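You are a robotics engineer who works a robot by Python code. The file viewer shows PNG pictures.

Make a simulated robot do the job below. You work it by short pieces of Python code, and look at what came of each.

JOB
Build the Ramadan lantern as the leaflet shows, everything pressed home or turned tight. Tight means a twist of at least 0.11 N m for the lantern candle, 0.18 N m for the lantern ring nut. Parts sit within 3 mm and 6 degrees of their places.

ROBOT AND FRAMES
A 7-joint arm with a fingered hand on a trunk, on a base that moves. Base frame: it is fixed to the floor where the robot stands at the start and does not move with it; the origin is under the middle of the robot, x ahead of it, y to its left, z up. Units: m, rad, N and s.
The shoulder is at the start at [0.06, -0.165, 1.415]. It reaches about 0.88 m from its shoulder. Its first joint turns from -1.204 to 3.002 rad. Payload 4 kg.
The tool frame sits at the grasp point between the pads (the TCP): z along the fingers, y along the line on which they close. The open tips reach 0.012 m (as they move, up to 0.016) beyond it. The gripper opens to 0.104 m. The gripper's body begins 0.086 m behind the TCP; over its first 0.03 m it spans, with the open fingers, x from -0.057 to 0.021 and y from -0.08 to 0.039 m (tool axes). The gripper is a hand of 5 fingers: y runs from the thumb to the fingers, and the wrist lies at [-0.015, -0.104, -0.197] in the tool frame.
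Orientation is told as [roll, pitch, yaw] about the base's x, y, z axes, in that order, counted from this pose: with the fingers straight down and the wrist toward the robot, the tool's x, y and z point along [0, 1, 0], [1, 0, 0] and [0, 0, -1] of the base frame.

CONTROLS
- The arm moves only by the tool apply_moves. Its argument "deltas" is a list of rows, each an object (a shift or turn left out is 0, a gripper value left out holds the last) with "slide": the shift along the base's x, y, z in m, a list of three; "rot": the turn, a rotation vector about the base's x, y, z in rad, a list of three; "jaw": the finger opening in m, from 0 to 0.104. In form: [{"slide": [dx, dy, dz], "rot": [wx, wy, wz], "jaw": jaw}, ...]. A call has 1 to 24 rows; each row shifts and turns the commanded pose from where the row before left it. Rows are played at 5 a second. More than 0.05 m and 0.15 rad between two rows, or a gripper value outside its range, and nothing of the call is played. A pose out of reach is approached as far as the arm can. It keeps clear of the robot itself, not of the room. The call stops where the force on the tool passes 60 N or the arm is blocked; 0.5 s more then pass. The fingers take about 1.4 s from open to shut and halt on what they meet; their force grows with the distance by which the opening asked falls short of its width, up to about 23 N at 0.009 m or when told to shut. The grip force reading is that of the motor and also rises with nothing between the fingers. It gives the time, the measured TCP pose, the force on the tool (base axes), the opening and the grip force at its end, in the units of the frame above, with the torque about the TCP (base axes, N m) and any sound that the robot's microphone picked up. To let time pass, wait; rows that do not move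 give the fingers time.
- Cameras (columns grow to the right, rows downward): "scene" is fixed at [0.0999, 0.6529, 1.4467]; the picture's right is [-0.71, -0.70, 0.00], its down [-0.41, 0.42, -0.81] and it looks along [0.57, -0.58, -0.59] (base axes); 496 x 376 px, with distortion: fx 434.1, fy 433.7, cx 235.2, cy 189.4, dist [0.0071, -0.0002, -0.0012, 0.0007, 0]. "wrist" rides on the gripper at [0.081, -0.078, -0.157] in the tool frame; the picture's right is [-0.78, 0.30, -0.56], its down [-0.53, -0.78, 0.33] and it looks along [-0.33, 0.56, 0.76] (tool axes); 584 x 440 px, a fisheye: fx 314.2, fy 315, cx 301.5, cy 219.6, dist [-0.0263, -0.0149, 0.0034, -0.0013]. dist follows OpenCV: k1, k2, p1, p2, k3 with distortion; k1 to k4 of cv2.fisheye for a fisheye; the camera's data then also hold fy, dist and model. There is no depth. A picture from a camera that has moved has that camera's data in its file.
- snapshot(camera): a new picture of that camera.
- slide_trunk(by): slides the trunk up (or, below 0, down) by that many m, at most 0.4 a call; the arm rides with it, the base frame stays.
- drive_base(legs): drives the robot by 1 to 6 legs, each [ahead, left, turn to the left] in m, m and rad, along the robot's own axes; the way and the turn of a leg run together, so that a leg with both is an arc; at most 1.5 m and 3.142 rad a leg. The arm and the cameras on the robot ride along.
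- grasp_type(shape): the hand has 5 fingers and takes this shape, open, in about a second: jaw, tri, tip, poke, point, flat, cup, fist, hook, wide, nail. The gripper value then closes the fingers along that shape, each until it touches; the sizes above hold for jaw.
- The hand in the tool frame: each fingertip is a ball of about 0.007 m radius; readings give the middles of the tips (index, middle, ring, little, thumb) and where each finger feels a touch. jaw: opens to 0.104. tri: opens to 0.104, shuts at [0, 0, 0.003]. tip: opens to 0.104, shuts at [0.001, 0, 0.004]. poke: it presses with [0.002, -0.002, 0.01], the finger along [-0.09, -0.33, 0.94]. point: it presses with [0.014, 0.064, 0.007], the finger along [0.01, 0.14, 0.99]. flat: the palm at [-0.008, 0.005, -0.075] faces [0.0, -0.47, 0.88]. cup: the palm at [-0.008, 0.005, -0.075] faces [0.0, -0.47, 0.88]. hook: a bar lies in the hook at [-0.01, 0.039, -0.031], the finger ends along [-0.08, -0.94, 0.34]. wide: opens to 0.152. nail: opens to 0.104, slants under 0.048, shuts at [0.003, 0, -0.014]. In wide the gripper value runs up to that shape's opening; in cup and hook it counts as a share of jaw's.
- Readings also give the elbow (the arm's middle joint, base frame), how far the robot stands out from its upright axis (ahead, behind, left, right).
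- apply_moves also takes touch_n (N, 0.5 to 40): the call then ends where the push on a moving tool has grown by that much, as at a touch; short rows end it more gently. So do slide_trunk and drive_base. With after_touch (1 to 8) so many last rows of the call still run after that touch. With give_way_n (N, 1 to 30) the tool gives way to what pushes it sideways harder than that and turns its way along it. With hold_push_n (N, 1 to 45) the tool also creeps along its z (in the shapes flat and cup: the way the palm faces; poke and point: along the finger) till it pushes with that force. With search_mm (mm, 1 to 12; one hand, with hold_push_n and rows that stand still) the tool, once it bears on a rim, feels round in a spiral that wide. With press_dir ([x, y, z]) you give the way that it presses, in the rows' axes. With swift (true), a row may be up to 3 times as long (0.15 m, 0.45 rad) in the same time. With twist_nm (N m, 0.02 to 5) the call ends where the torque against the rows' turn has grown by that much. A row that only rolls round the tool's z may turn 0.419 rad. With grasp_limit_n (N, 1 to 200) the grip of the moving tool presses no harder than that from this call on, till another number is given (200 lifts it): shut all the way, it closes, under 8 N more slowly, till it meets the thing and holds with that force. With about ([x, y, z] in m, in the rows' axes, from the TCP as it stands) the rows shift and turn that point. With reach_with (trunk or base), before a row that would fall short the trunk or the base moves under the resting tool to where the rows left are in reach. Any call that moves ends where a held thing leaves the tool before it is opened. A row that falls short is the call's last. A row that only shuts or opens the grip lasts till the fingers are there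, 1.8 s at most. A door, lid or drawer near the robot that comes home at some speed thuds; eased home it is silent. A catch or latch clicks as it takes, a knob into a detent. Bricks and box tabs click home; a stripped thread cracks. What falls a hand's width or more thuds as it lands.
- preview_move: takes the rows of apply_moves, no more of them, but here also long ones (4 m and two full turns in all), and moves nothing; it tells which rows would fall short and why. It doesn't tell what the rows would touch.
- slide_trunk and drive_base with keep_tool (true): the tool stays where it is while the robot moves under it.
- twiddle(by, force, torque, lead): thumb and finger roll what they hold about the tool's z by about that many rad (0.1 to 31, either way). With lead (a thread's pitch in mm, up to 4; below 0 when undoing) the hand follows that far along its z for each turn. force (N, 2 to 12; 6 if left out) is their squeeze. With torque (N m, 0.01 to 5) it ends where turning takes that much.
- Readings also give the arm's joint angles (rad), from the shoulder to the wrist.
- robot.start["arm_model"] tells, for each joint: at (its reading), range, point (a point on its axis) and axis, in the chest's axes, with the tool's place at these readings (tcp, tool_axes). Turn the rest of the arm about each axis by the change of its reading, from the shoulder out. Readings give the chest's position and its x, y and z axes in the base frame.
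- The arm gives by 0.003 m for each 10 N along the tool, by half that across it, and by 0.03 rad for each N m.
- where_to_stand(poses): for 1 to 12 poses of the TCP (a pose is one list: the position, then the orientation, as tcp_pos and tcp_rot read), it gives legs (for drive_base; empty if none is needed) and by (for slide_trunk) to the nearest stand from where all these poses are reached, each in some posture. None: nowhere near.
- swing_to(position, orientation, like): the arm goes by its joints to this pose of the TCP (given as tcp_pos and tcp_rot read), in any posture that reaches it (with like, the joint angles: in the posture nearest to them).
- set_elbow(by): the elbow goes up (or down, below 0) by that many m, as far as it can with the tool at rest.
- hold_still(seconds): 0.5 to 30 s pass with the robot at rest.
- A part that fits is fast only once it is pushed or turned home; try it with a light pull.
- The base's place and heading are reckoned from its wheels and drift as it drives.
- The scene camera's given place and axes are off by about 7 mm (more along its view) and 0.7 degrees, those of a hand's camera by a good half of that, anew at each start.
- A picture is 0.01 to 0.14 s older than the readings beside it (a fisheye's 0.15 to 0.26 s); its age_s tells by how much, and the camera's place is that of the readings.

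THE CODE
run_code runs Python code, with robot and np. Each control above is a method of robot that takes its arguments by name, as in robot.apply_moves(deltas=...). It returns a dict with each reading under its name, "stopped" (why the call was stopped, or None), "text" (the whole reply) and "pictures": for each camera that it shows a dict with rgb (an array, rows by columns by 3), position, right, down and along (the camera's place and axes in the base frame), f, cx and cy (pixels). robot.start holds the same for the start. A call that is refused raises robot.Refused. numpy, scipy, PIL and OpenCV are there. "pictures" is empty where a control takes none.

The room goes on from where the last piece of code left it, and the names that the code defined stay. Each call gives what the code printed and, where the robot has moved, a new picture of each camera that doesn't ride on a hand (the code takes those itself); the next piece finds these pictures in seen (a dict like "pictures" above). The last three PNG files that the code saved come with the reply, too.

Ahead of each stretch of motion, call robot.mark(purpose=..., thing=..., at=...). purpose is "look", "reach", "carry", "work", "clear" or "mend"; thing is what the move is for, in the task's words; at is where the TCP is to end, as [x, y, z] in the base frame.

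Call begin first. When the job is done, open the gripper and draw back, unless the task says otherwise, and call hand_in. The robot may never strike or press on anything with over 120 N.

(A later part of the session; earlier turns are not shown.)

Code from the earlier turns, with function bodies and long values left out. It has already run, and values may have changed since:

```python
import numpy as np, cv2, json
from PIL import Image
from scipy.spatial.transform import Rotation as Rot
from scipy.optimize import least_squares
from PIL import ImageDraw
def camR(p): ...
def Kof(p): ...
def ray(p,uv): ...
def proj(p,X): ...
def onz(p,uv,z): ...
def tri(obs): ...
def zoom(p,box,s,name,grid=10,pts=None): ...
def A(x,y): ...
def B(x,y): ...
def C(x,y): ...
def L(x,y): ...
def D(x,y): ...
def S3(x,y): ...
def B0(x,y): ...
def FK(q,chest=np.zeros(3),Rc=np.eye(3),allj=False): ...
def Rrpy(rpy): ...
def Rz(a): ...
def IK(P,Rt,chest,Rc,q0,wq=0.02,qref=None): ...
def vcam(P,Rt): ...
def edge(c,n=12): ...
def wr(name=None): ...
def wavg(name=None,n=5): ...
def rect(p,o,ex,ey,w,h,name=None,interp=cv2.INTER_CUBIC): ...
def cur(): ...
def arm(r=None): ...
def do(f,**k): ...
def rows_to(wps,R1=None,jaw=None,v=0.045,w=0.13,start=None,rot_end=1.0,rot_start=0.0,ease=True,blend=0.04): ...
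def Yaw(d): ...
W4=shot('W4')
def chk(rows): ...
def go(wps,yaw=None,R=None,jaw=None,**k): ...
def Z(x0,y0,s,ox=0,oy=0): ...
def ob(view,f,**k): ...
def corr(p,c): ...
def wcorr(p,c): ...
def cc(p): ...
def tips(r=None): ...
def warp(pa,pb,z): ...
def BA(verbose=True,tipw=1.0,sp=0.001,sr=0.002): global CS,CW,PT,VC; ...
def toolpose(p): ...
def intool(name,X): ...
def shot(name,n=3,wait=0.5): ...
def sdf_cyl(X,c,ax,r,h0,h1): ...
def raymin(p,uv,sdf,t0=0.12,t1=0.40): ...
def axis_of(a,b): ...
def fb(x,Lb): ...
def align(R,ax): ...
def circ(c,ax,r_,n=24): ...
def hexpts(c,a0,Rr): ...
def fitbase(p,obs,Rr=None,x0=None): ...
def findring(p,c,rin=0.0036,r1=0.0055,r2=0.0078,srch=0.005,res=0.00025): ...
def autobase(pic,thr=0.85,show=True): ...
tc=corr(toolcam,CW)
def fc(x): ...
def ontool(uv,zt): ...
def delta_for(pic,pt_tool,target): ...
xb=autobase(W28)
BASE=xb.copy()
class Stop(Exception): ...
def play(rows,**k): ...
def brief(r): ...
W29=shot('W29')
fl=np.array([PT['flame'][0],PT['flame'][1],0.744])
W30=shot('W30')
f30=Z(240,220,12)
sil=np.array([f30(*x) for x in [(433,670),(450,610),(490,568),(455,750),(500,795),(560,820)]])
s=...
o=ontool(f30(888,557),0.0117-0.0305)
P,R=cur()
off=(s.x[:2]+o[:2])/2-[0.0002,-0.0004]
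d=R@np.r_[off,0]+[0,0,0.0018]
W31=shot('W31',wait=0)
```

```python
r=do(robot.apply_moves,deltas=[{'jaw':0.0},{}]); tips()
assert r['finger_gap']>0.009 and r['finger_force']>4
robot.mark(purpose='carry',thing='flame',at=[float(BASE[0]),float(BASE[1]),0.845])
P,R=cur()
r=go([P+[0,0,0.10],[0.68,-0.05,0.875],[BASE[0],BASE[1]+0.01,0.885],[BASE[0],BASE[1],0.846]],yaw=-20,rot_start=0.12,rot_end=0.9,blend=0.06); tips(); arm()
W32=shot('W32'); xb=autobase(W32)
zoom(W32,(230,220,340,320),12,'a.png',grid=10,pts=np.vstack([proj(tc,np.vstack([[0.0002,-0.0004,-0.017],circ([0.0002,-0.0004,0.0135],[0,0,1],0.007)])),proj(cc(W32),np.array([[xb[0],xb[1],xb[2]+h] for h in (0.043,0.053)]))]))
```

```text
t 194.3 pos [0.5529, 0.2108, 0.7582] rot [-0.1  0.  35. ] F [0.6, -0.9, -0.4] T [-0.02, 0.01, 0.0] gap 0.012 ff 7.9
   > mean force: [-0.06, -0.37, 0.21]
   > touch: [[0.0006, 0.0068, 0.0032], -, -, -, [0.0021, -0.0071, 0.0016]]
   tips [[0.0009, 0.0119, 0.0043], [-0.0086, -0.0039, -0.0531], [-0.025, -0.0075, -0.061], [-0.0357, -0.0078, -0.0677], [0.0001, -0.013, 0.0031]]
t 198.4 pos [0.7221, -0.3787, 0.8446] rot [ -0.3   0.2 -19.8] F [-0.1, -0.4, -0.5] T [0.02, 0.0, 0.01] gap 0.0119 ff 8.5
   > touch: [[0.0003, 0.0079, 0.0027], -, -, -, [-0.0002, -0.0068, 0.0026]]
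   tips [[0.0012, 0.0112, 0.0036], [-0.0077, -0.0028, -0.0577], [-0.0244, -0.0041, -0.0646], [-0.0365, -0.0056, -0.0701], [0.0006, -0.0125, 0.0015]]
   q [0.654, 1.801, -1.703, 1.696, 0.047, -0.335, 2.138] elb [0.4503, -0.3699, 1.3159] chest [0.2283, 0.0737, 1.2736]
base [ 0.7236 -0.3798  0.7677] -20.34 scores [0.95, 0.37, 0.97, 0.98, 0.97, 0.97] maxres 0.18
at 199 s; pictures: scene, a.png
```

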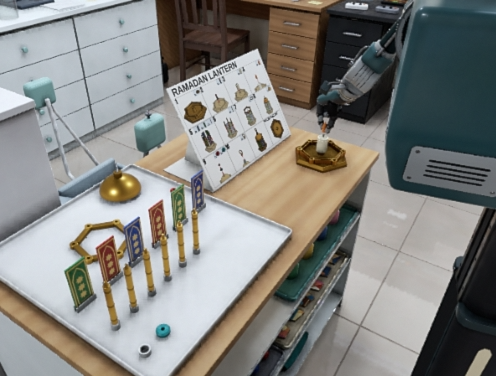

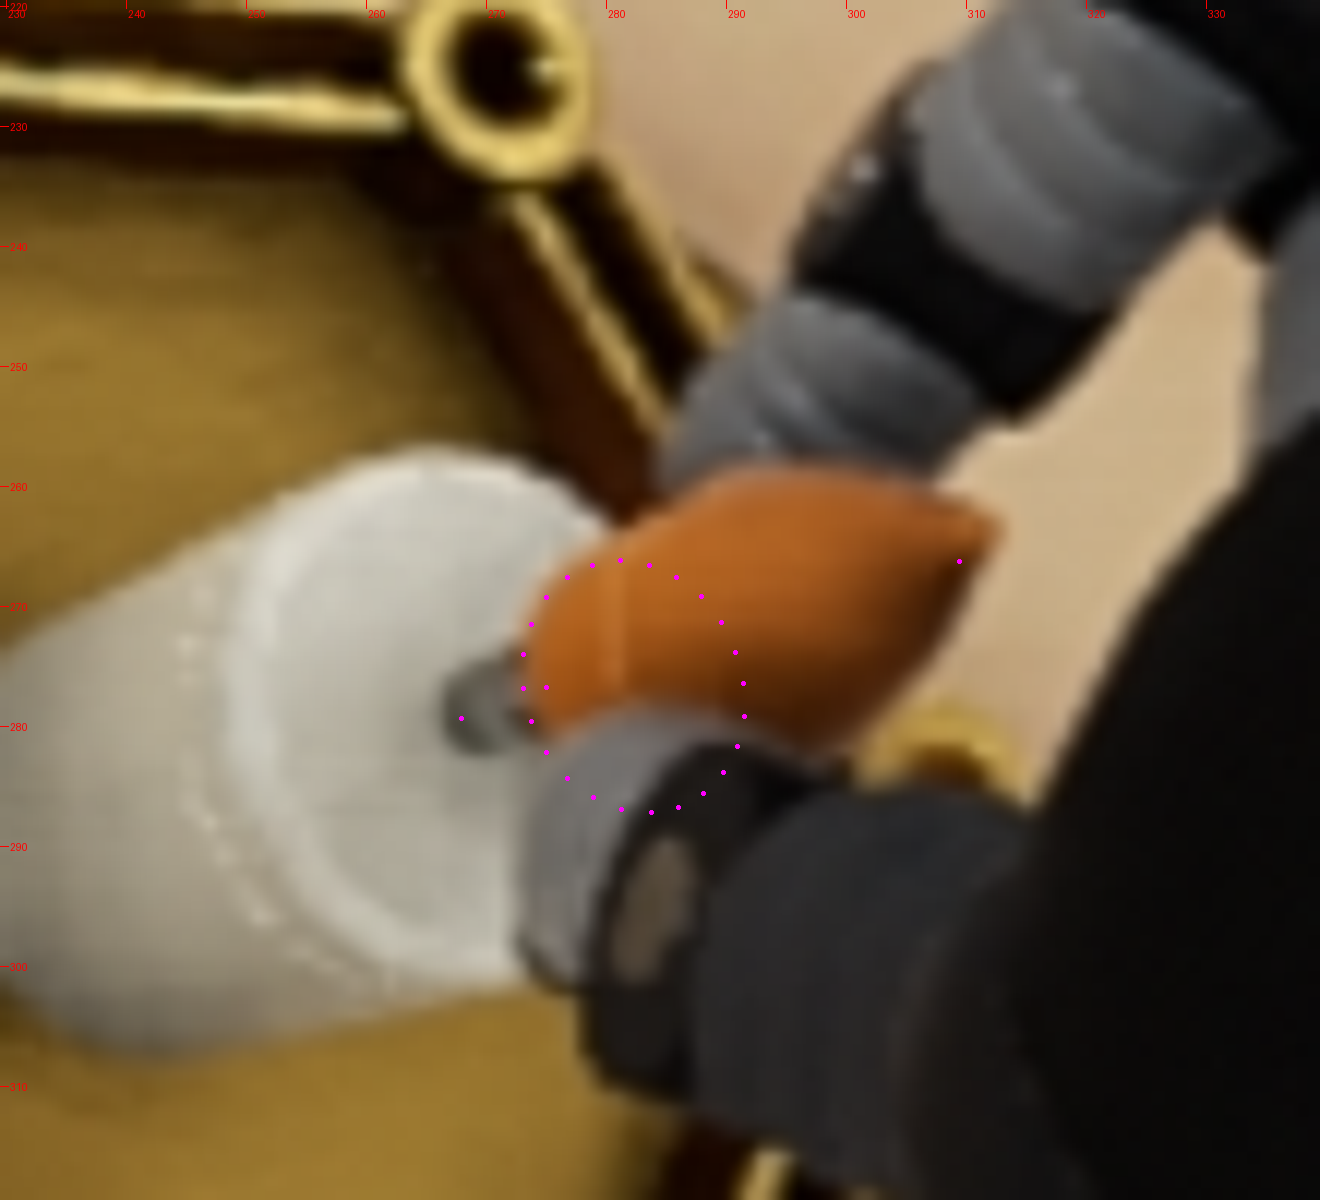

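```python
d=delta_for(W32,[0.0003,0.0003,0.0127],[xb[0],xb[1],xb[2]+0.053]); print(d)
robot.mark(purpose='work',thing='flame',at=[float(xb[0]),float(xb[1]),0.826])
rows=[{'slide':[d[0],d[1],-0.003]}]+[{'slide':[0,0,-0.003]}]*6
r=do(robot.apply_moves,deltas=rows,touch_n=2.5); tips()
W33=shot('W33'); xb=autobase(W33); print(delta_for(W33,[0.0003,0.0003,0.0127],[xb[0],xb[1],xb[2]+0.053]))
zoom(W33,(230,220,340,320),12,'a.png',grid=10,pts=np.vstack([proj(tc,np.vstack([[0.0002,-0.0004,-0.017],circ([0.0002,-0.0004,0.0135],[0,0,1],0.007)])),proj(cc(W33),np.array([[xb[0],xb[1],xb[2]+h] for h in (0.0455,0.053)]))]))
```

```text
[ 0.0009  0.0006 -0.0098]
t 201.0 pos [0.7226, -0.3797, 0.8272] rot [ -0.5  -0.1 -19.8] F [-1.3, 1.2, -0.6] T [0.02, 0.0, -0.01] gap 0.0116 ff 8.2
   > touch: [[0.0012, 0.0069, 0.0031], -, -, -, [0.0003, -0.008, 0.0027]]
   > heard: snap
   > stopped in row 7: the force on the tool changed by as much as was asked; the commanded pose now lies on the row's line, as far along as the tool got
   tips [[0.0013, 0.0116, 0.0032], [-0.0077, -0.0028, -0.0577], [-0.0244, -0.0041, -0.0646], [-0.0365, -0.0056, -0.0701], [0.0008, -0.0126, 0.003]]
base [ 0.7233 -0.3779  0.7685] -20.3 scores [0.92, 0.31, 0.96, 0.97, 0.97, 0.97] maxres 0.11
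[-0.0004  0.0005  0.0072]
at 201 s; pictures: scene, a.png
```

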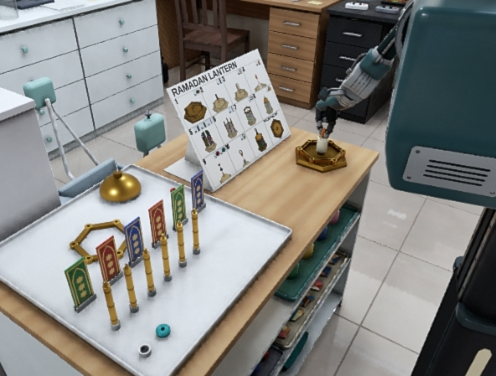

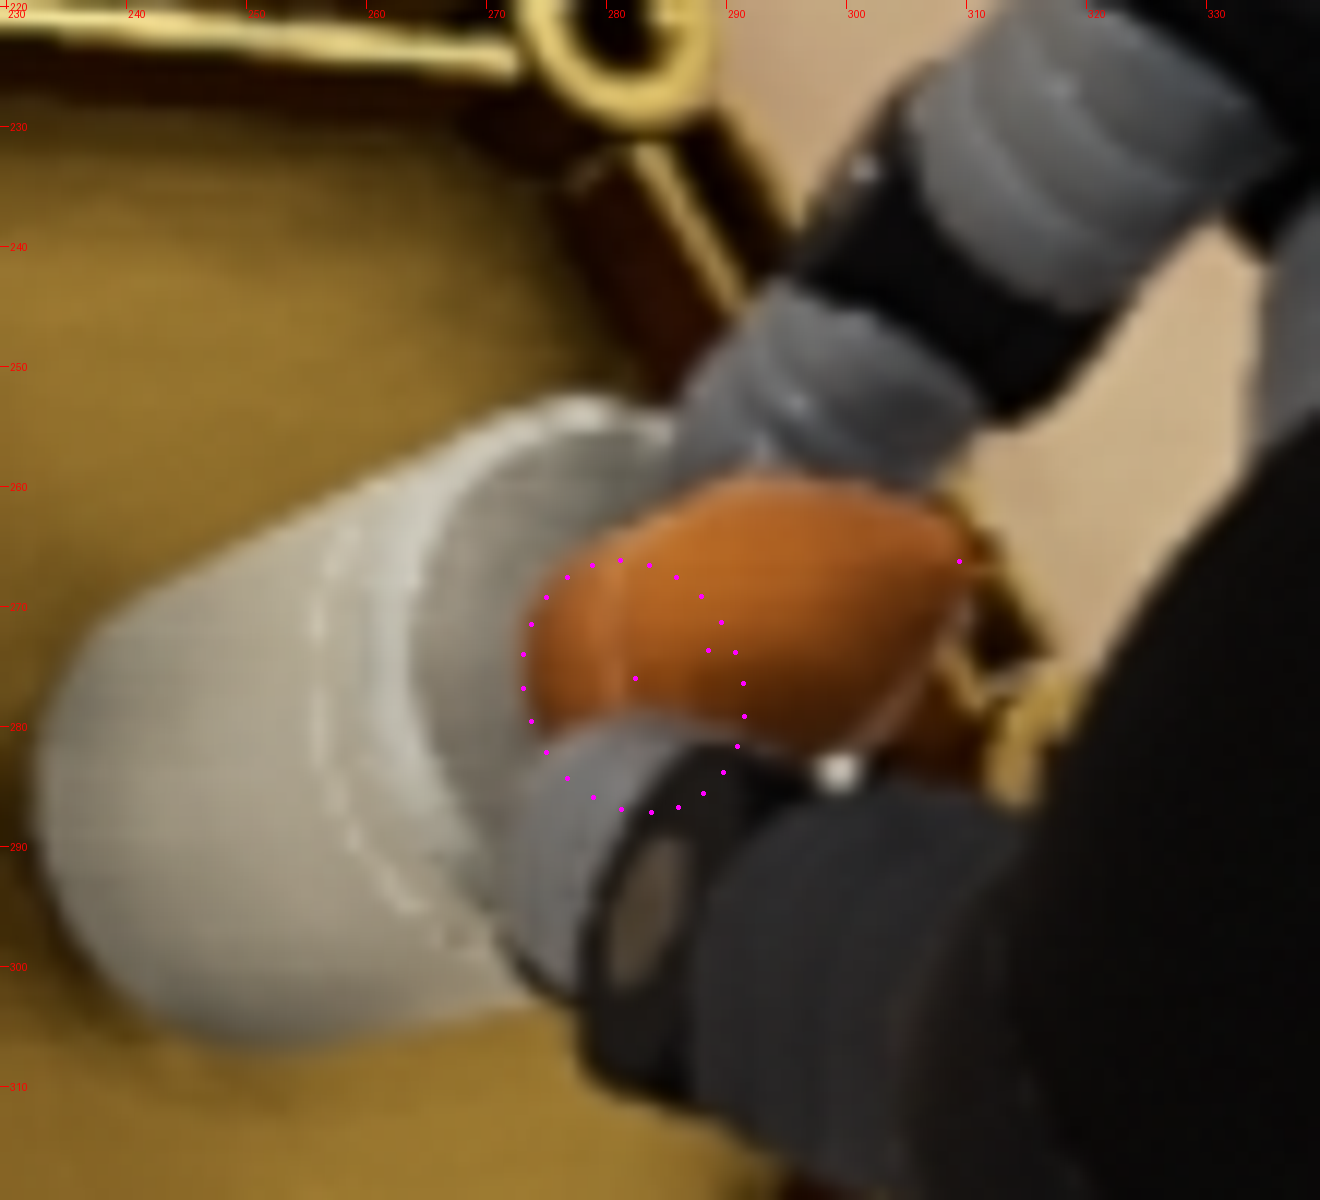

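```python
r=do(robot.apply_moves,deltas=[{'slide':[0,0,0.0015]},{},{},{}]); tips()
```

```text
t 202.3 pos [0.7226, -0.3798, 0.8275] rot [ -0.5  -0.1 -19.7] F [0.0, 0.0, -2.5] T [0.0, 0.0, -0.01] gap 0.0116 ff 8.4
   > mean force: [-0.56, 0.53, -2.27]
   > touch: [[0.0014, 0.0072, 0.0028], -, -, -, [0.0009, -0.0074, 0.0017]]
   tips [[0.0013, 0.0116, 0.0032], [-0.0077, -0.0028, -0.0577], [-0.0244, -0.0041, -0.0646], [-0.0365, -0.0056, -0.0701], [0.0008, -0.0126, 0.003]]
at 202 s; pictures: scene
```

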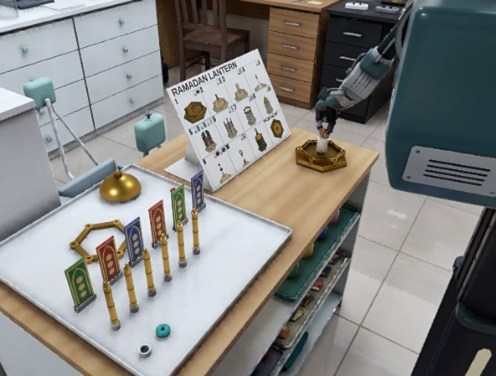

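```python
BASE=np.array([0.7233,-0.3788,0.7681,np.radians(-20.33)])
PANE={1:(0.7204,0.4354),2:(0.7343,0.3632),3:(0.7473,0.2902),4:(0.7608,0.2173),5:(0.7745,0.1447),6:(0.788,0.0718)}
robot.mark(purpose='clear',thing='flame',at=[0.723,-0.379,0.88])
r=do(robot.apply_moves,deltas=[{'slide':[0,0,-0.001],'jaw':0.032},{}],grasp_limit_n=200)
robot.mark(purpose='reach',thing='blue pane',at=[*PANE[6],0.849])
P,R=cur()
r=go([P+[0,0,0.075],[0.775,0.0,0.91],[*PANE[6],0.90],[*PANE[6],0.872]],yaw=10.6,rot_start=0.1,rot_end=0.85,blend=0.04); arm()
W34=shot('W34'); tips()
def box(c,R,w=0.044,t=0.004,h=0.112):
    # c: middle of top edge; R columns: x along width, y normal, z down
    return np.array([c+R@[sx*w/2,sy*t/2,sz*h] for sz in (0,1) for sx,sy in ((1,-1),(-1,-1),(-1,1),(1,1))])
zoom(W34,(170,200,380,400),6.5,'a.png',grid=10,pts=proj(cc(W34),box(np.r_[PANE[6],0.857],Yaw(10.6))))
```

```text
t 203.2 pos [0.7237, -0.3787, 0.8278] rot [ -0.5  -0.1 -19.8] F [0.2, -0.1, 0.6] T [-0.01, -0.01, 0.01] gap 0.017 ff 0.1
t 206.6 pos [0.786, 0.0721, 0.8723] rot [ 0.2  0.1 10.5] F [0.0, 0.3, -0.3] T [-0.02, 0.0, 0.04] gap 0.0331 ff 0.0
   q [0.611, 1.025, -1.04, 1.957, 0.415, -1.168, 1.244] elb [0.5679, -0.2578, 1.1228] chest [0.2312, 0.0754, 1.2741]
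   tips [[-0.0002, 0.0236, 0.0034], [-0.0092, -0.0037, -0.0476], [-0.0246, -0.0067, -0.0545], [-0.0361, -0.0073, -0.0628], [-0.0001, -0.0238, 0.0031]]
at 207 s; pictures: scene, a.png
```

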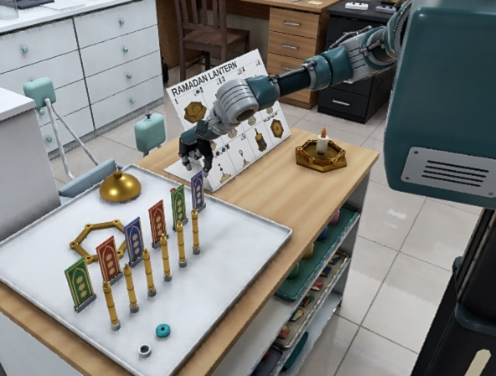

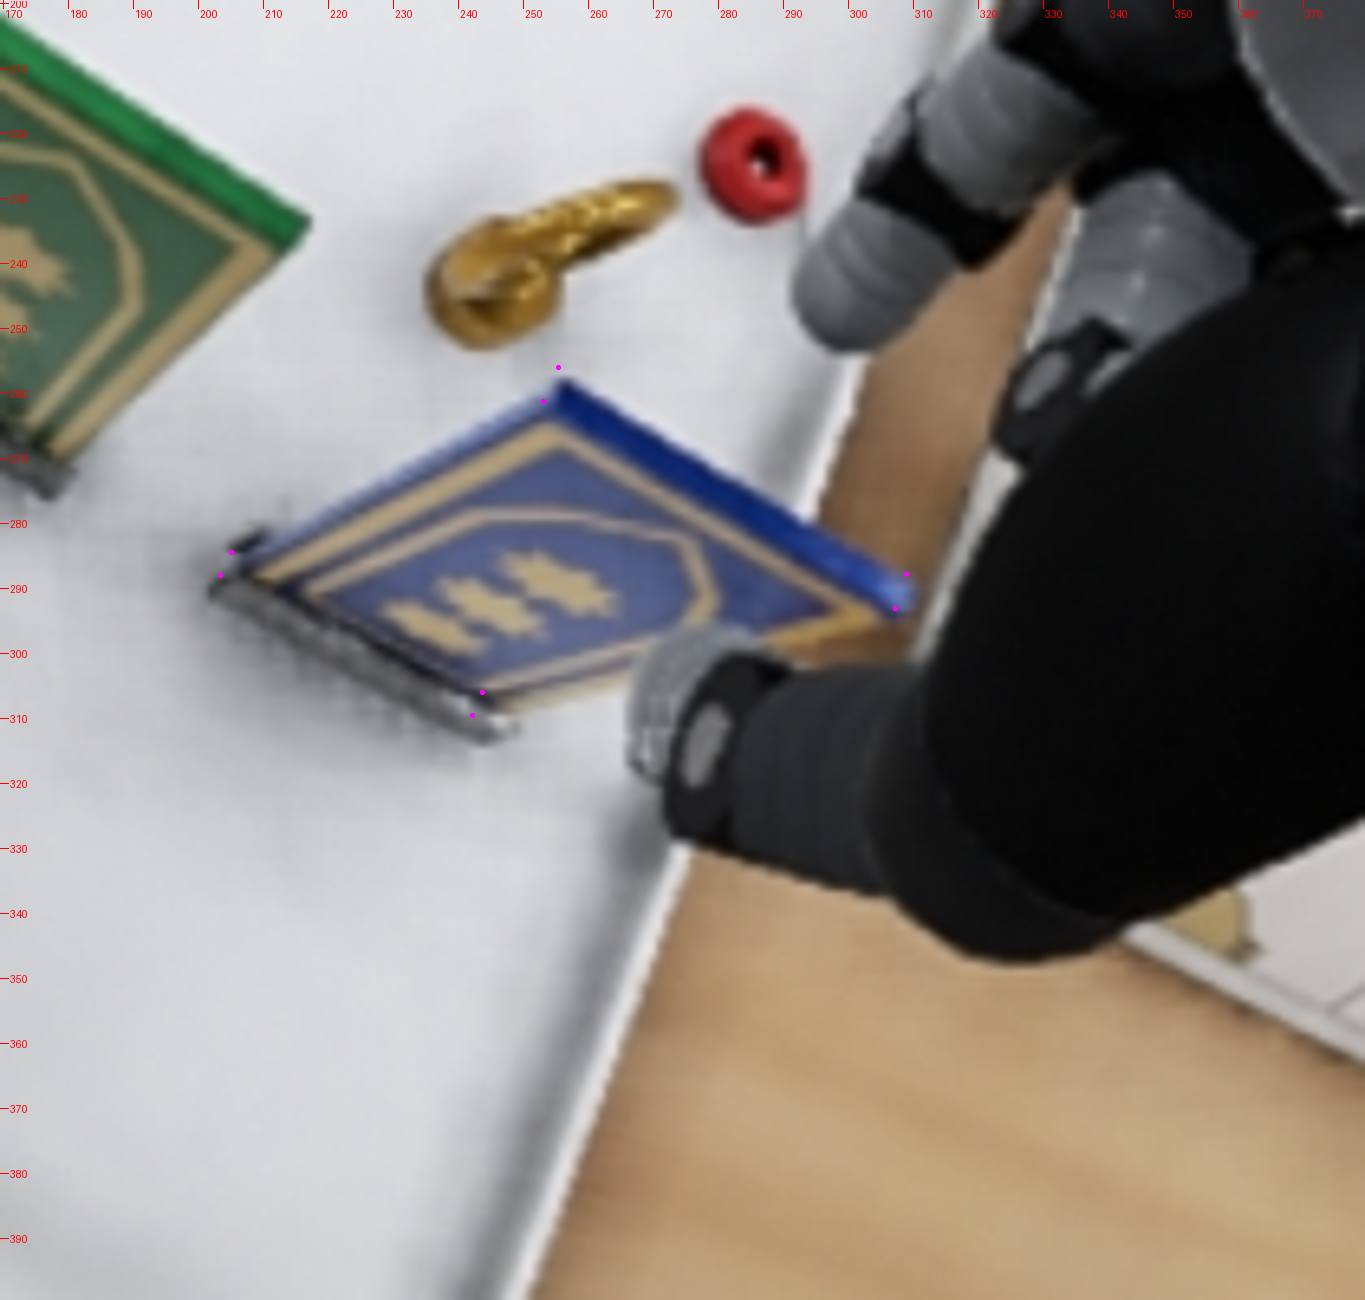

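```python
p4=wcorr(cc(W4),VC['W4']); Rp=Yaw(10.6)
ims=[]
for pic,k in ((p4,6),(p4,5),(cc(W34),6)):
    c=np.r_[PANE[k],0.857]
    ims.append(rect(pic,c+Rp@[0.026,-0.002,-0.004],Rp@[-0.052,0,0],Rp@[0,0,0.120],416,960))
Image.fromarray(np.hstack(ims)).save('a.png')
```

```text
at 207 s; pictures: a.png
```

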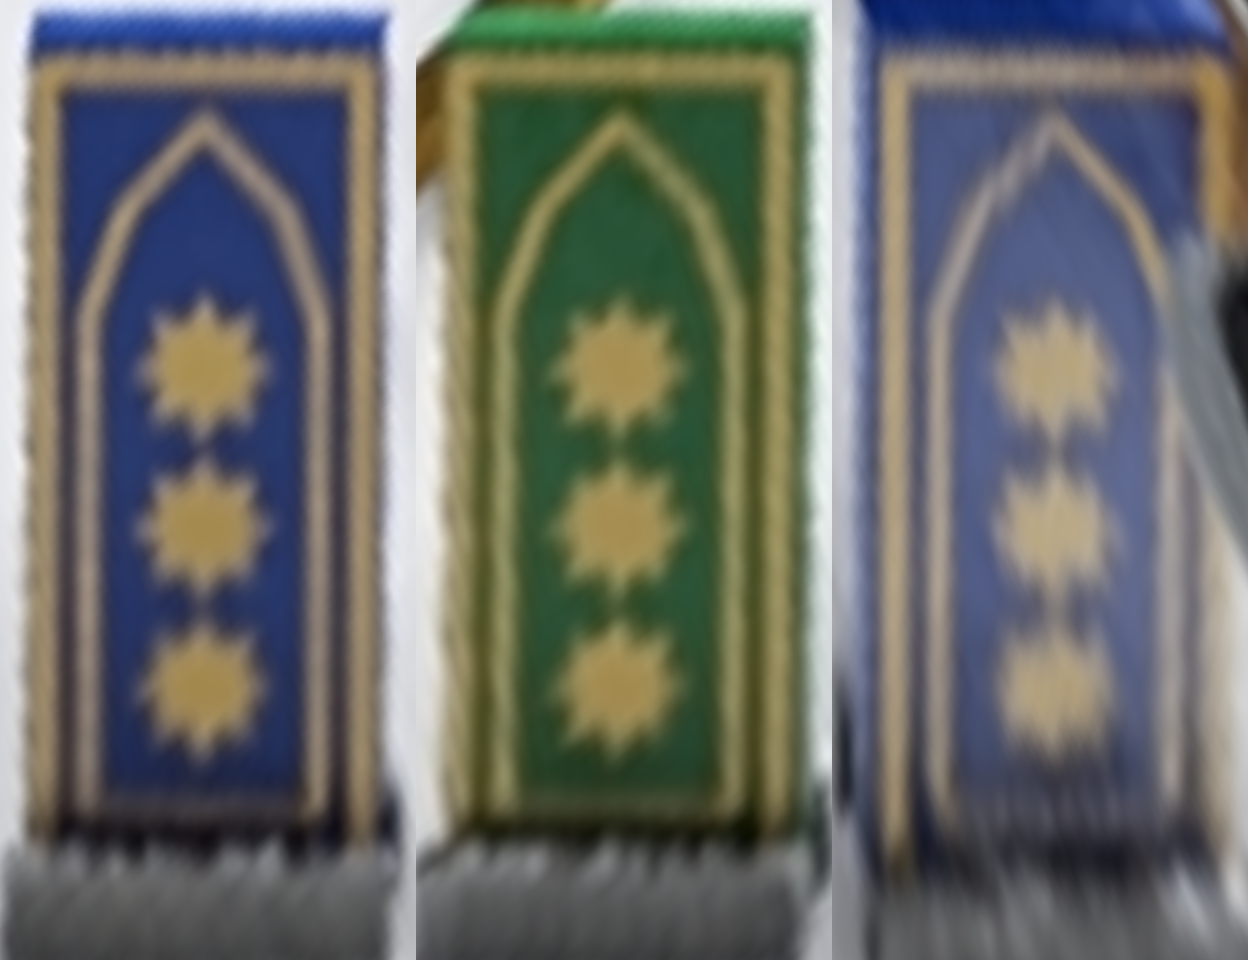

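```python
from scipy.ndimage import gaussian_filter, map_coordinates
from scipy.optimize import minimize
PH=0.110
def mktemplate():
    s=8; im=Image.new('L',(44*s,110*s),0); d=ImageDraw.Draw(im); U=lambda u,w:((u+22)*s,w*s)
    d.rectangle([U(-21.2,1.75),U(21.2,108.3)],fill=255); d.rectangle([U(-17.8,5.6),U(17.8,104.4)],fill=0)
    d.line([U(*p) for p in [(-14.5,95.5),(-14.5,33.9),(-10.3,21),(0,9.75),(10.3,21),(14.5,33.9),(14.5,95.5),(-14.5,95.5)]],fill=255,width=21,joint='curve')
    for w in (40.5,60.5,80.5):
        d.polygon([U((9 if i%2==0 else 5.8)*np.sin(i*np.pi/8),w+(9 if i%2==0 else 5.8)*np.cos(i*np.pi/8)) for i in range(16)],fill=255)
    return np.array(im)/255.
TP=mktemplate()
def fitpane(cam,c0,R0_,mask,wmax=0.093,prior=(0.003,0.003,0.002,0.06,0.06,0.06),pinch=None):
    uu,ww=np.meshgrid(np.arange(-19.5,19.6,0.75),np.arange(3,wmax*1000,1.5)); uu=uu.ravel(); ww=ww.ravel()
    L_=np.c_[uu/1000,np.full(len(uu),-0.002),ww/1000]; x=np.zeros(6)
    def pose(x): return c0+R0_@x[:3], R0_@Rot.from_rotvec(x[3:]).as_matrix()
    def uvs(x): c,R=pose(x); return proj(cam,c+L_@R.T)
    img=cam['rgb'].astype(float)
    best=None
    for su,sw,si in ((1.6,3.5,1.2),(0.9,2,0.6),(0.5,1.3,0.0)):
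        T=map_coordinates(gaussian_filter(TP,(sw*8,su*8)),[ww*8,(uu+22)*8],order=1,mode='nearest')
        I=gaussian_filter(img,(si,si,0)) if si else img
        uv=uvs(x); ok=~mask(uv[:,0],uv[:,1])
        Bm=np.c_[np.ones(ok.sum()),uu[ok]/20,ww[ok]/100,(ww[ok]/100)**2]; Q,_=np.linalg.qr(Bm); Tt=T[ok]-Q@(Q.T@T[ok]); Tt/=np.linalg.norm(Tt)
        def samp(x):
            uv=uvs(x)[ok]; V=np.stack([map_coordinates(I[...,k],[uv[:,1],uv[:,0]],order=1) for k in range(3)],1); return V-Q@(Q.T@V)
        def f(x):
            V=samp(x); dirc=Tt@V; g=V@dirc; g/=np.linalg.norm(g)
            res=[(g-Tt)*25,x/prior]
            if pinch is not None:
                c,R=pose(x); res.append([((pinch-c)@R[:,1])/0.0005])
            return np.concatenate(res)
        starts=[x] if best is not None else [np.array([0,0,0,a,b,0]) for a in (-0.05,0,0.05) for b in (-0.05,0,0.05)]
        ss=[least_squares(f,x0,x_scale=[.001]*3+[.02]*3,jac=lambda x:np.array([(f(x+e)-f(x-e))/(2*np.abs(e).max()) for e in np.diag([2e-4]*3+[2e-3]*3)]).T,max_nfev=25) for x0 in starts]
        best=min(ss,key=lambda s:s.cost); x=best.x
    ncc=1-np.sum((best.fun[:ok.sum()]/25)**2)/2
    c,R=pose(x); return c,R,ncc
def tcam(pic): q=dict(tc); q['rgb']=pic['rgb']; return q
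m_open=lambda u,v:(u>262)&(v>292)
def pane_pre(pic,k):
    Pp,Rq=toolpose(pic); c0=Rq.T@(np.r_[PANE[k],0.8555]-Pp); R0_=Rq.T@Yaw(10.6)
    c,R,ncc=fitpane(tcam(pic),c0,R0_,m_open,prior=(0.003,0.003,0.0007,0.02,0.02,0.03))
    print('pane top in tool',c,'rot',np.degrees(Rot.from_matrix(R).as_rotvec()).round(1),'ncc %.2f'%ncc,'world',Pp+Rq@c)
    return c,R,ncc
c,Rr,ncc=pane_pre(W34,6)
zoom(W34,(190,240,330,330),9,'a.png',grid=10,pts=proj(tc,box(c,Rr,h=PH)))
```

```text
pane top in tool [-0.0012  0.0004  0.0156] rot [-0.3 -0.3  0.2] ncc 0.95 world [0.788  0.0702 0.8557]
at 207 s; pictures: a.png
```

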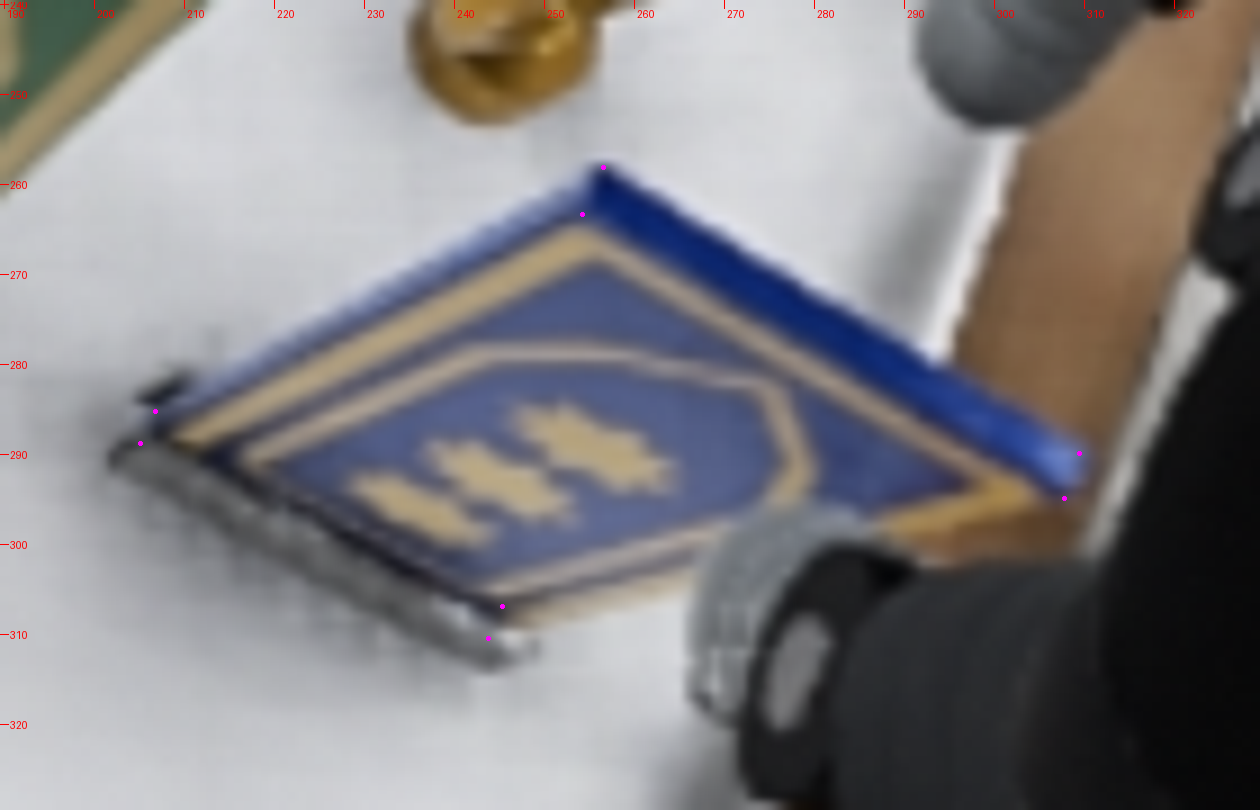

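```python
def slot(k,b=None):
    b=BASE if b is None else b; a=b[3]+np.radians(30+60*k); ap=0.066*np.cos(np.pi/6)
    return np.array([b[0]+ap*np.cos(a),b[1]+ap*np.sin(a),b[2]]),np.degrees(a)
def pane_grip(c):
    P,R=cur(); d=R@(c-[0.0003,-0.0003,-0.007])
    go([P+d*[1,1,0.3],P+d],v=0.012,jaw=0.018,blend=0.005)
    r=do(robot.apply_moves,deltas=[{'jaw':0.0},{},{}],grasp_limit_n=8); tips()
    assert r['finger_force']>4 and 'touch' in r['text']
m_shut=lambda u,v:((u>271)&(v>268))|(u>312)
def pane_hand(pic):
    t=pic['tips']; pinch=(t[0]+t[4])/2
    c,R,ncc=fitpane(tcam(pic),np.array([0.0003,pinch[1],-0.007]),np.eye(3),m_shut,wmax=0.106,prior=(0.002,0.002,0.0015,0.1,0.1,0.1))
    print('pane top in tool',c,'rot',np.degrees(Rot.from_matrix(R).as_rotvec()).round(1),'ncc %.2f'%ncc,'bottom',c+R@[0,0,PH],'pinch',pinch)
    return c,R,ncc
def slotbox(k,b):
    s,a=slot(k,b); return box(s,Yaw(a),h=0)[:4]
pane_grip(c)
s,a=slot(4); robot.mark(purpose='carry',thing='blue pane',at=[s[0],s[1],0.865])
P,R=cur()
r=go([P+[0,0,0.115],[s[0],s[1],0.968],[s[0],s[1],0.885]],yaw=a-180,rot_start=0.12,rot_end=0.88,blend=0.06); arm()
W35=shot('W35'); tips(); xb=autobase(W35); c,Rr,ncc=pane_hand(W35)
zoom(W35,(170,200,350,360),7.5,'a.png',grid=10,pts=np.vstack([proj(tc,box(c,Rr,h=PH)),proj(cc(W35),slotbox(4,xb))]))
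```

```text
t 207.9 pos [0.7887, 0.0706, 0.8483] rot [ 0.5  0.1 10.5] F [-0.3, 1.5, -0.6] T [0.02, -0.02, -0.05] gap 0.0235 ff 6.6
t 209.6 pos [0.7888, 0.0706, 0.8486] rot [ 0.5 -0.1 10.4] F [0.6, 0.3, 0.5] T [-0.01, 0.0, -0.02] gap 0.0 ff 8.0
   > mean force: [-0.04, -0.09, 0.03]
   > touch: [[0.0022, 0.0, 0.0038], -, -, -, [-0.0005, -0.0041, 0.0025]]
   tips [[0.0019, 0.0046, 0.0044], [-0.0079, -0.0041, -0.0536], [-0.0254, -0.0066, -0.0612], [-0.0356, -0.0066, -0.0667], [-0.0001, -0.0098, 0.0025]]
t 214.2 pos [0.7052, -0.433, 0.8876] rot [-0.2  0.1 69.7] F [-0.6, -0.5, -0.8] T [-0.03, 0.01, 0.0] gap 0.0 ff 7.9
   > touch: [[0.0006, -0.0022, 0.0042], -, -, -, [0.0009, -0.0063, 0.0029]]
   q [1.616, 1.703, -2.405, 0.88, 2.808, -1.225, -2.103] elb [0.4568, -0.3688, 1.2589] chest [0.2283, 0.0732, 1.274]
   tips [[0.0022, 0.0038, 0.004], [-0.0072, -0.002, -0.0587], [-0.0249, -0.0041, -0.0657], [-0.0371, -0.0061, -0.0705], [0.0004, -0.0113, 0.0021]]
base [ 0.7236 -0.378   0.7694] -20.38 scores [0.52, 0.65, 0.88, 0.86, 0.89, 0.91] maxres 0.45
pane top in tool [ 0.001  -0.0034 -0.007 ] rot [ 0.9 -0.6 -6.2] ncc 0.95 bottom [-0.0002 -0.0051  0.103 ] pinch [ 0.0013 -0.0037  0.003 ]
at 215 s; pictures: scene, a.png
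```

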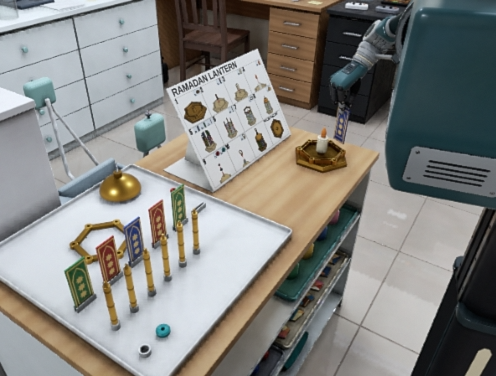

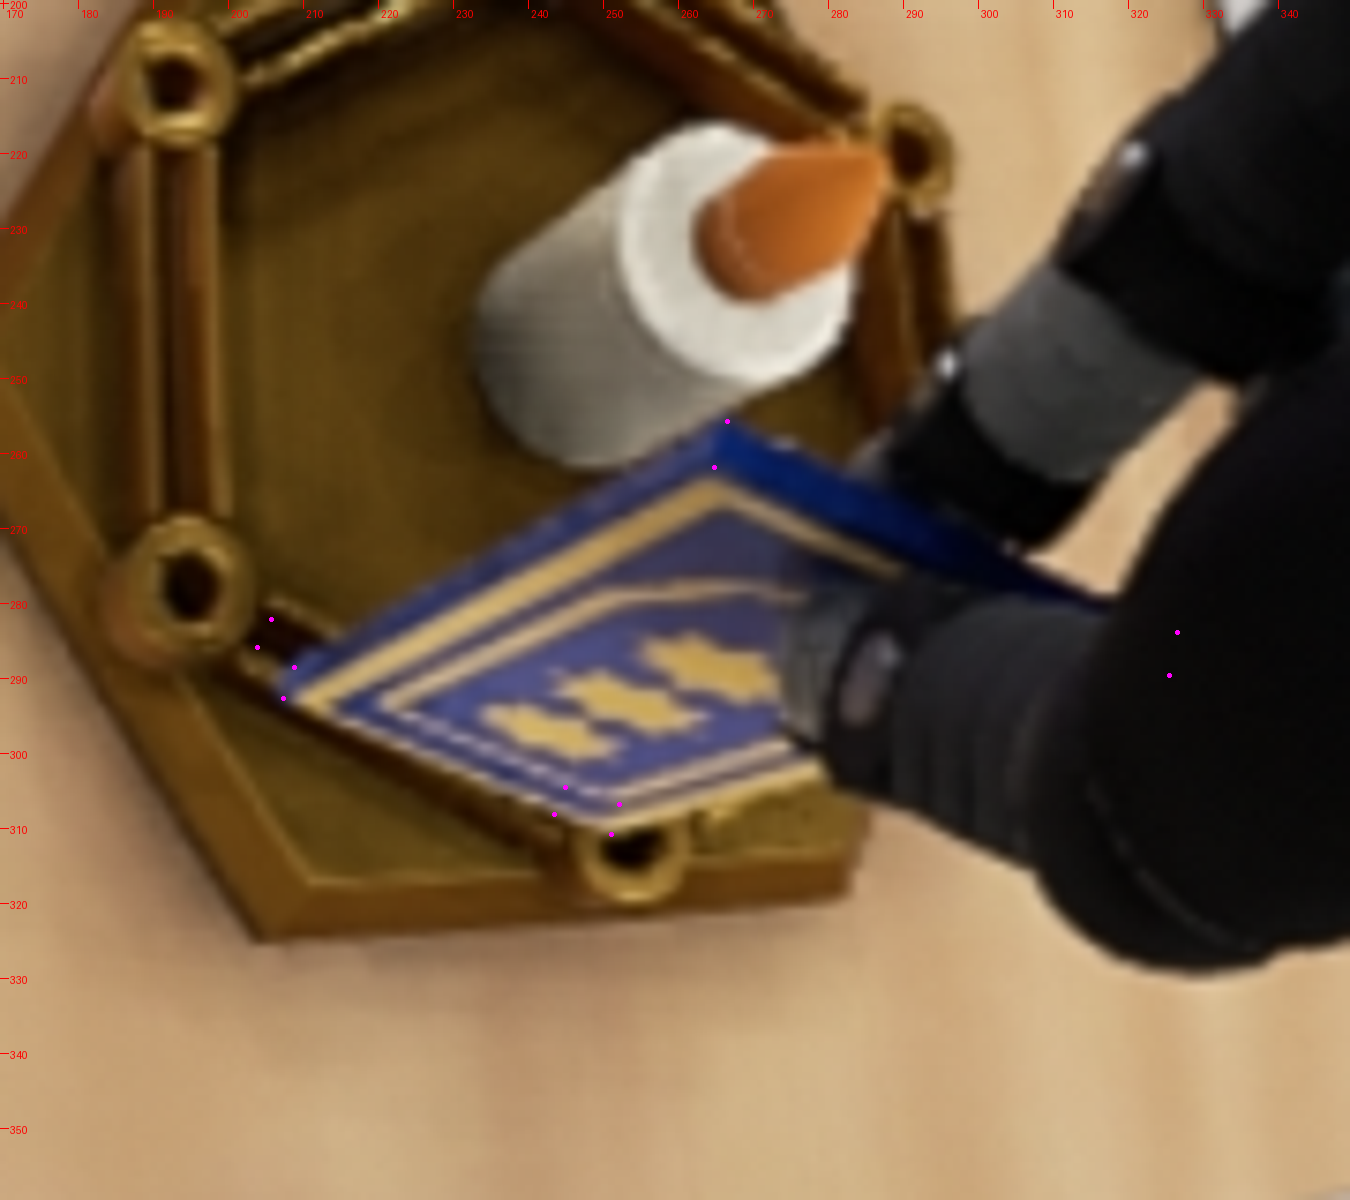

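```python
def place_delta(pic,pt_tool,Robj_tool,target,Rdes):
    # returns TCP target (in the frame of the present reading) and rotation
    Pp,Rq=toolpose(pic); P,R=cur(); Rq=Rot.from_matrix([Rq,R]).mean().as_matrix()
    Pp,Rq0=toolpose(pic); tgt_tool=Rq0.T@(np.array(target)-Pp)
    Rn=Rdes@Robj_tool.T; dR=Rn@Rq.T
    return P+Rq@tgt_tool-Rn@pt_tool, dR@R
def pane_align(pic,xb,c,Rr,k,flip,h):
    s,a=slot(k,xb); Pn,Rn=place_delta(pic,c+Rr@[0,0,PH],Rr,s+[0,0,h],Yaw(a-180*flip))
    P,R=cur(); print('move',Pn-P,'turn',np.degrees(Rot.from_matrix(Rn@R.T).as_rotvec()).round(1)); return Pn,Rn
Pn,Rn=pane_align(W35,xb,c,Rr,4,1,0.004)
r=go([Pn],R=Rn,v=0.008,w=0.05)
W36=shot('W36'); xb=autobase(W36); c,Rr,ncc=pane_hand(W36); Pn,Rn=pane_align(W36,xb,c,Rr,4,1,0.0)
zoom(W36,(170,200,350,360),7.5,'a.png',grid=10,pts=np.vstack([proj(tc,box(c,Rr,h=PH)),proj(cc(W36),slotbox(4,xb))]))
```

```text
move [ 0.0012  0.0039 -0.0116] turn [ 1.2  0.3 -6.3]
t 216.0 pos [0.7038, -0.427, 0.8752] rot [ 0.5 -0.8 63.7] F [0.1, 0.2, -1.1] T [0.03, 0.0, 0.02] gap 0.0 ff 8.2
   > touch: [[0.0011, -0.0017, 0.0039], -, -, -, [0.0018, -0.0064, 0.0036]]
base [ 0.7242 -0.3786  0.7688] -20.31 scores [0.51, 0.93, 0.92, 0.93, 0.86, 0.82] maxres 0.22
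pane top in tool [ 0.0013 -0.0034 -0.0071] rot [ 0.9 -0.8 -6.2] ncc 0.94 bottom [-0.0003 -0.0051  0.1029] pinch [ 0.0013 -0.0037  0.003 ]
move [ 0.0024 -0.0012 -0.0038] turn [ 0.4  0.3 -0.1]
at 216 s; pictures: scene, a.png
```

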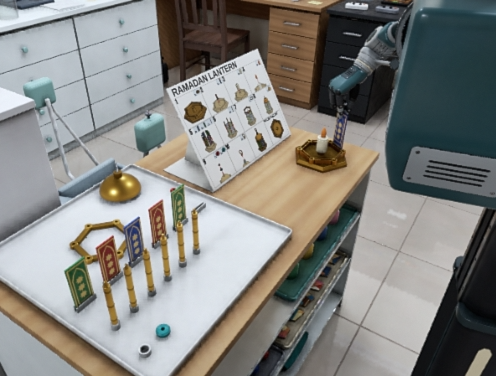

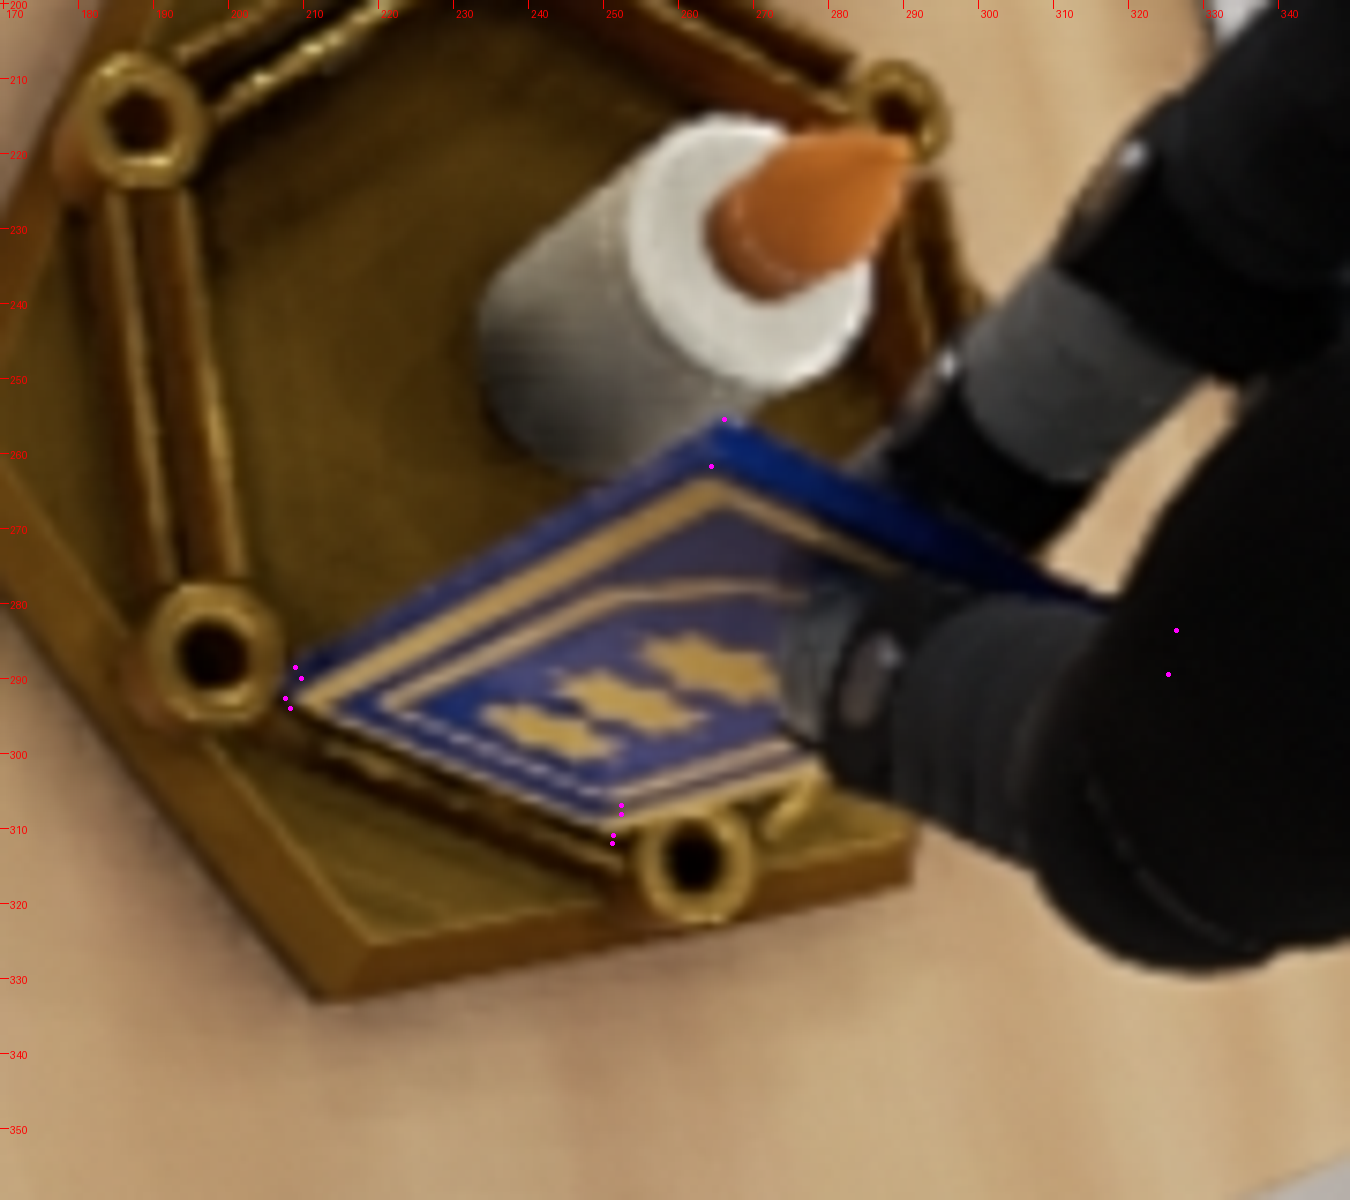

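```python
def insert(Pn,Rn,depth,step=0.003,touch=3):
    P,R=cur(); d=Pn-P; rv=Rot.from_matrix(Rn@R.T).as_rotvec()
    n=int(np.ceil((depth-d[2])/step))
    rows=[{'slide':[d[0],d[1],0],'rot':rv.tolist()},{'slide':[0,0,-0.001]}]+[{'slide':[0,0,-step]}]*n
    r=do(robot.apply_moves,deltas=rows,touch_n=touch); print('   depth below rim: %.4f'%(Pn[2]-r['tcp_pos'][2])); return r
robot.mark(purpose='work',thing='blue pane',at=[Pn[0],Pn[1],Pn[2]-0.013])
r=insert(Pn,Rn,0.016)
W37=shot('W37'); xb=autobase(W37); c,Rr,ncc=pane_hand(W37); _=pane_align(W37,xb,c,Rr,4,1,0.0)
zoom(W37,(170,200,350,360),7.5,'a.png',grid=10,pts=np.vstack([proj(tc,box(c,Rr,h=PH)),proj(cc(W37),slotbox(4,xb))]))
```

```text
t 216.8 pos [0.7037, -0.4271, 0.8753] rot [ 0.5 -0.8 63.7] F [0.0, 0.4, -0.2] T [0.03, 0.01, 0.0] gap 0.0 ff 7.2
   > touch: [[0.0005, -0.0017, 0.0036], -, -, -, [0.0006, -0.0055, 0.0033]]
   > out of reach, approached as far as the arm can: row 1 (row 1: joint 3, 5 at its end (1 is at the shoulder); short by 0.004 m and 0.017 rad)
   depth below rim: -0.0038
base [ 0.7242 -0.3786  0.7692] -20.38 scores [0.51, 0.94, 0.9, 0.93, 0.86, 0.83] maxres 0.28
pane top in tool [ 0.0013 -0.0034 -0.0071] rot [ 0.9 -0.8 -6.2] ncc 0.94 bottom [-0.0003 -0.0051  0.1029] pinch [ 0.0013 -0.0037  0.003 ]
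move [ 0.0023 -0.0013 -0.0036] turn [ 0.4  0.3 -0.2]
at 217 s; pictures: scene, a.png
```

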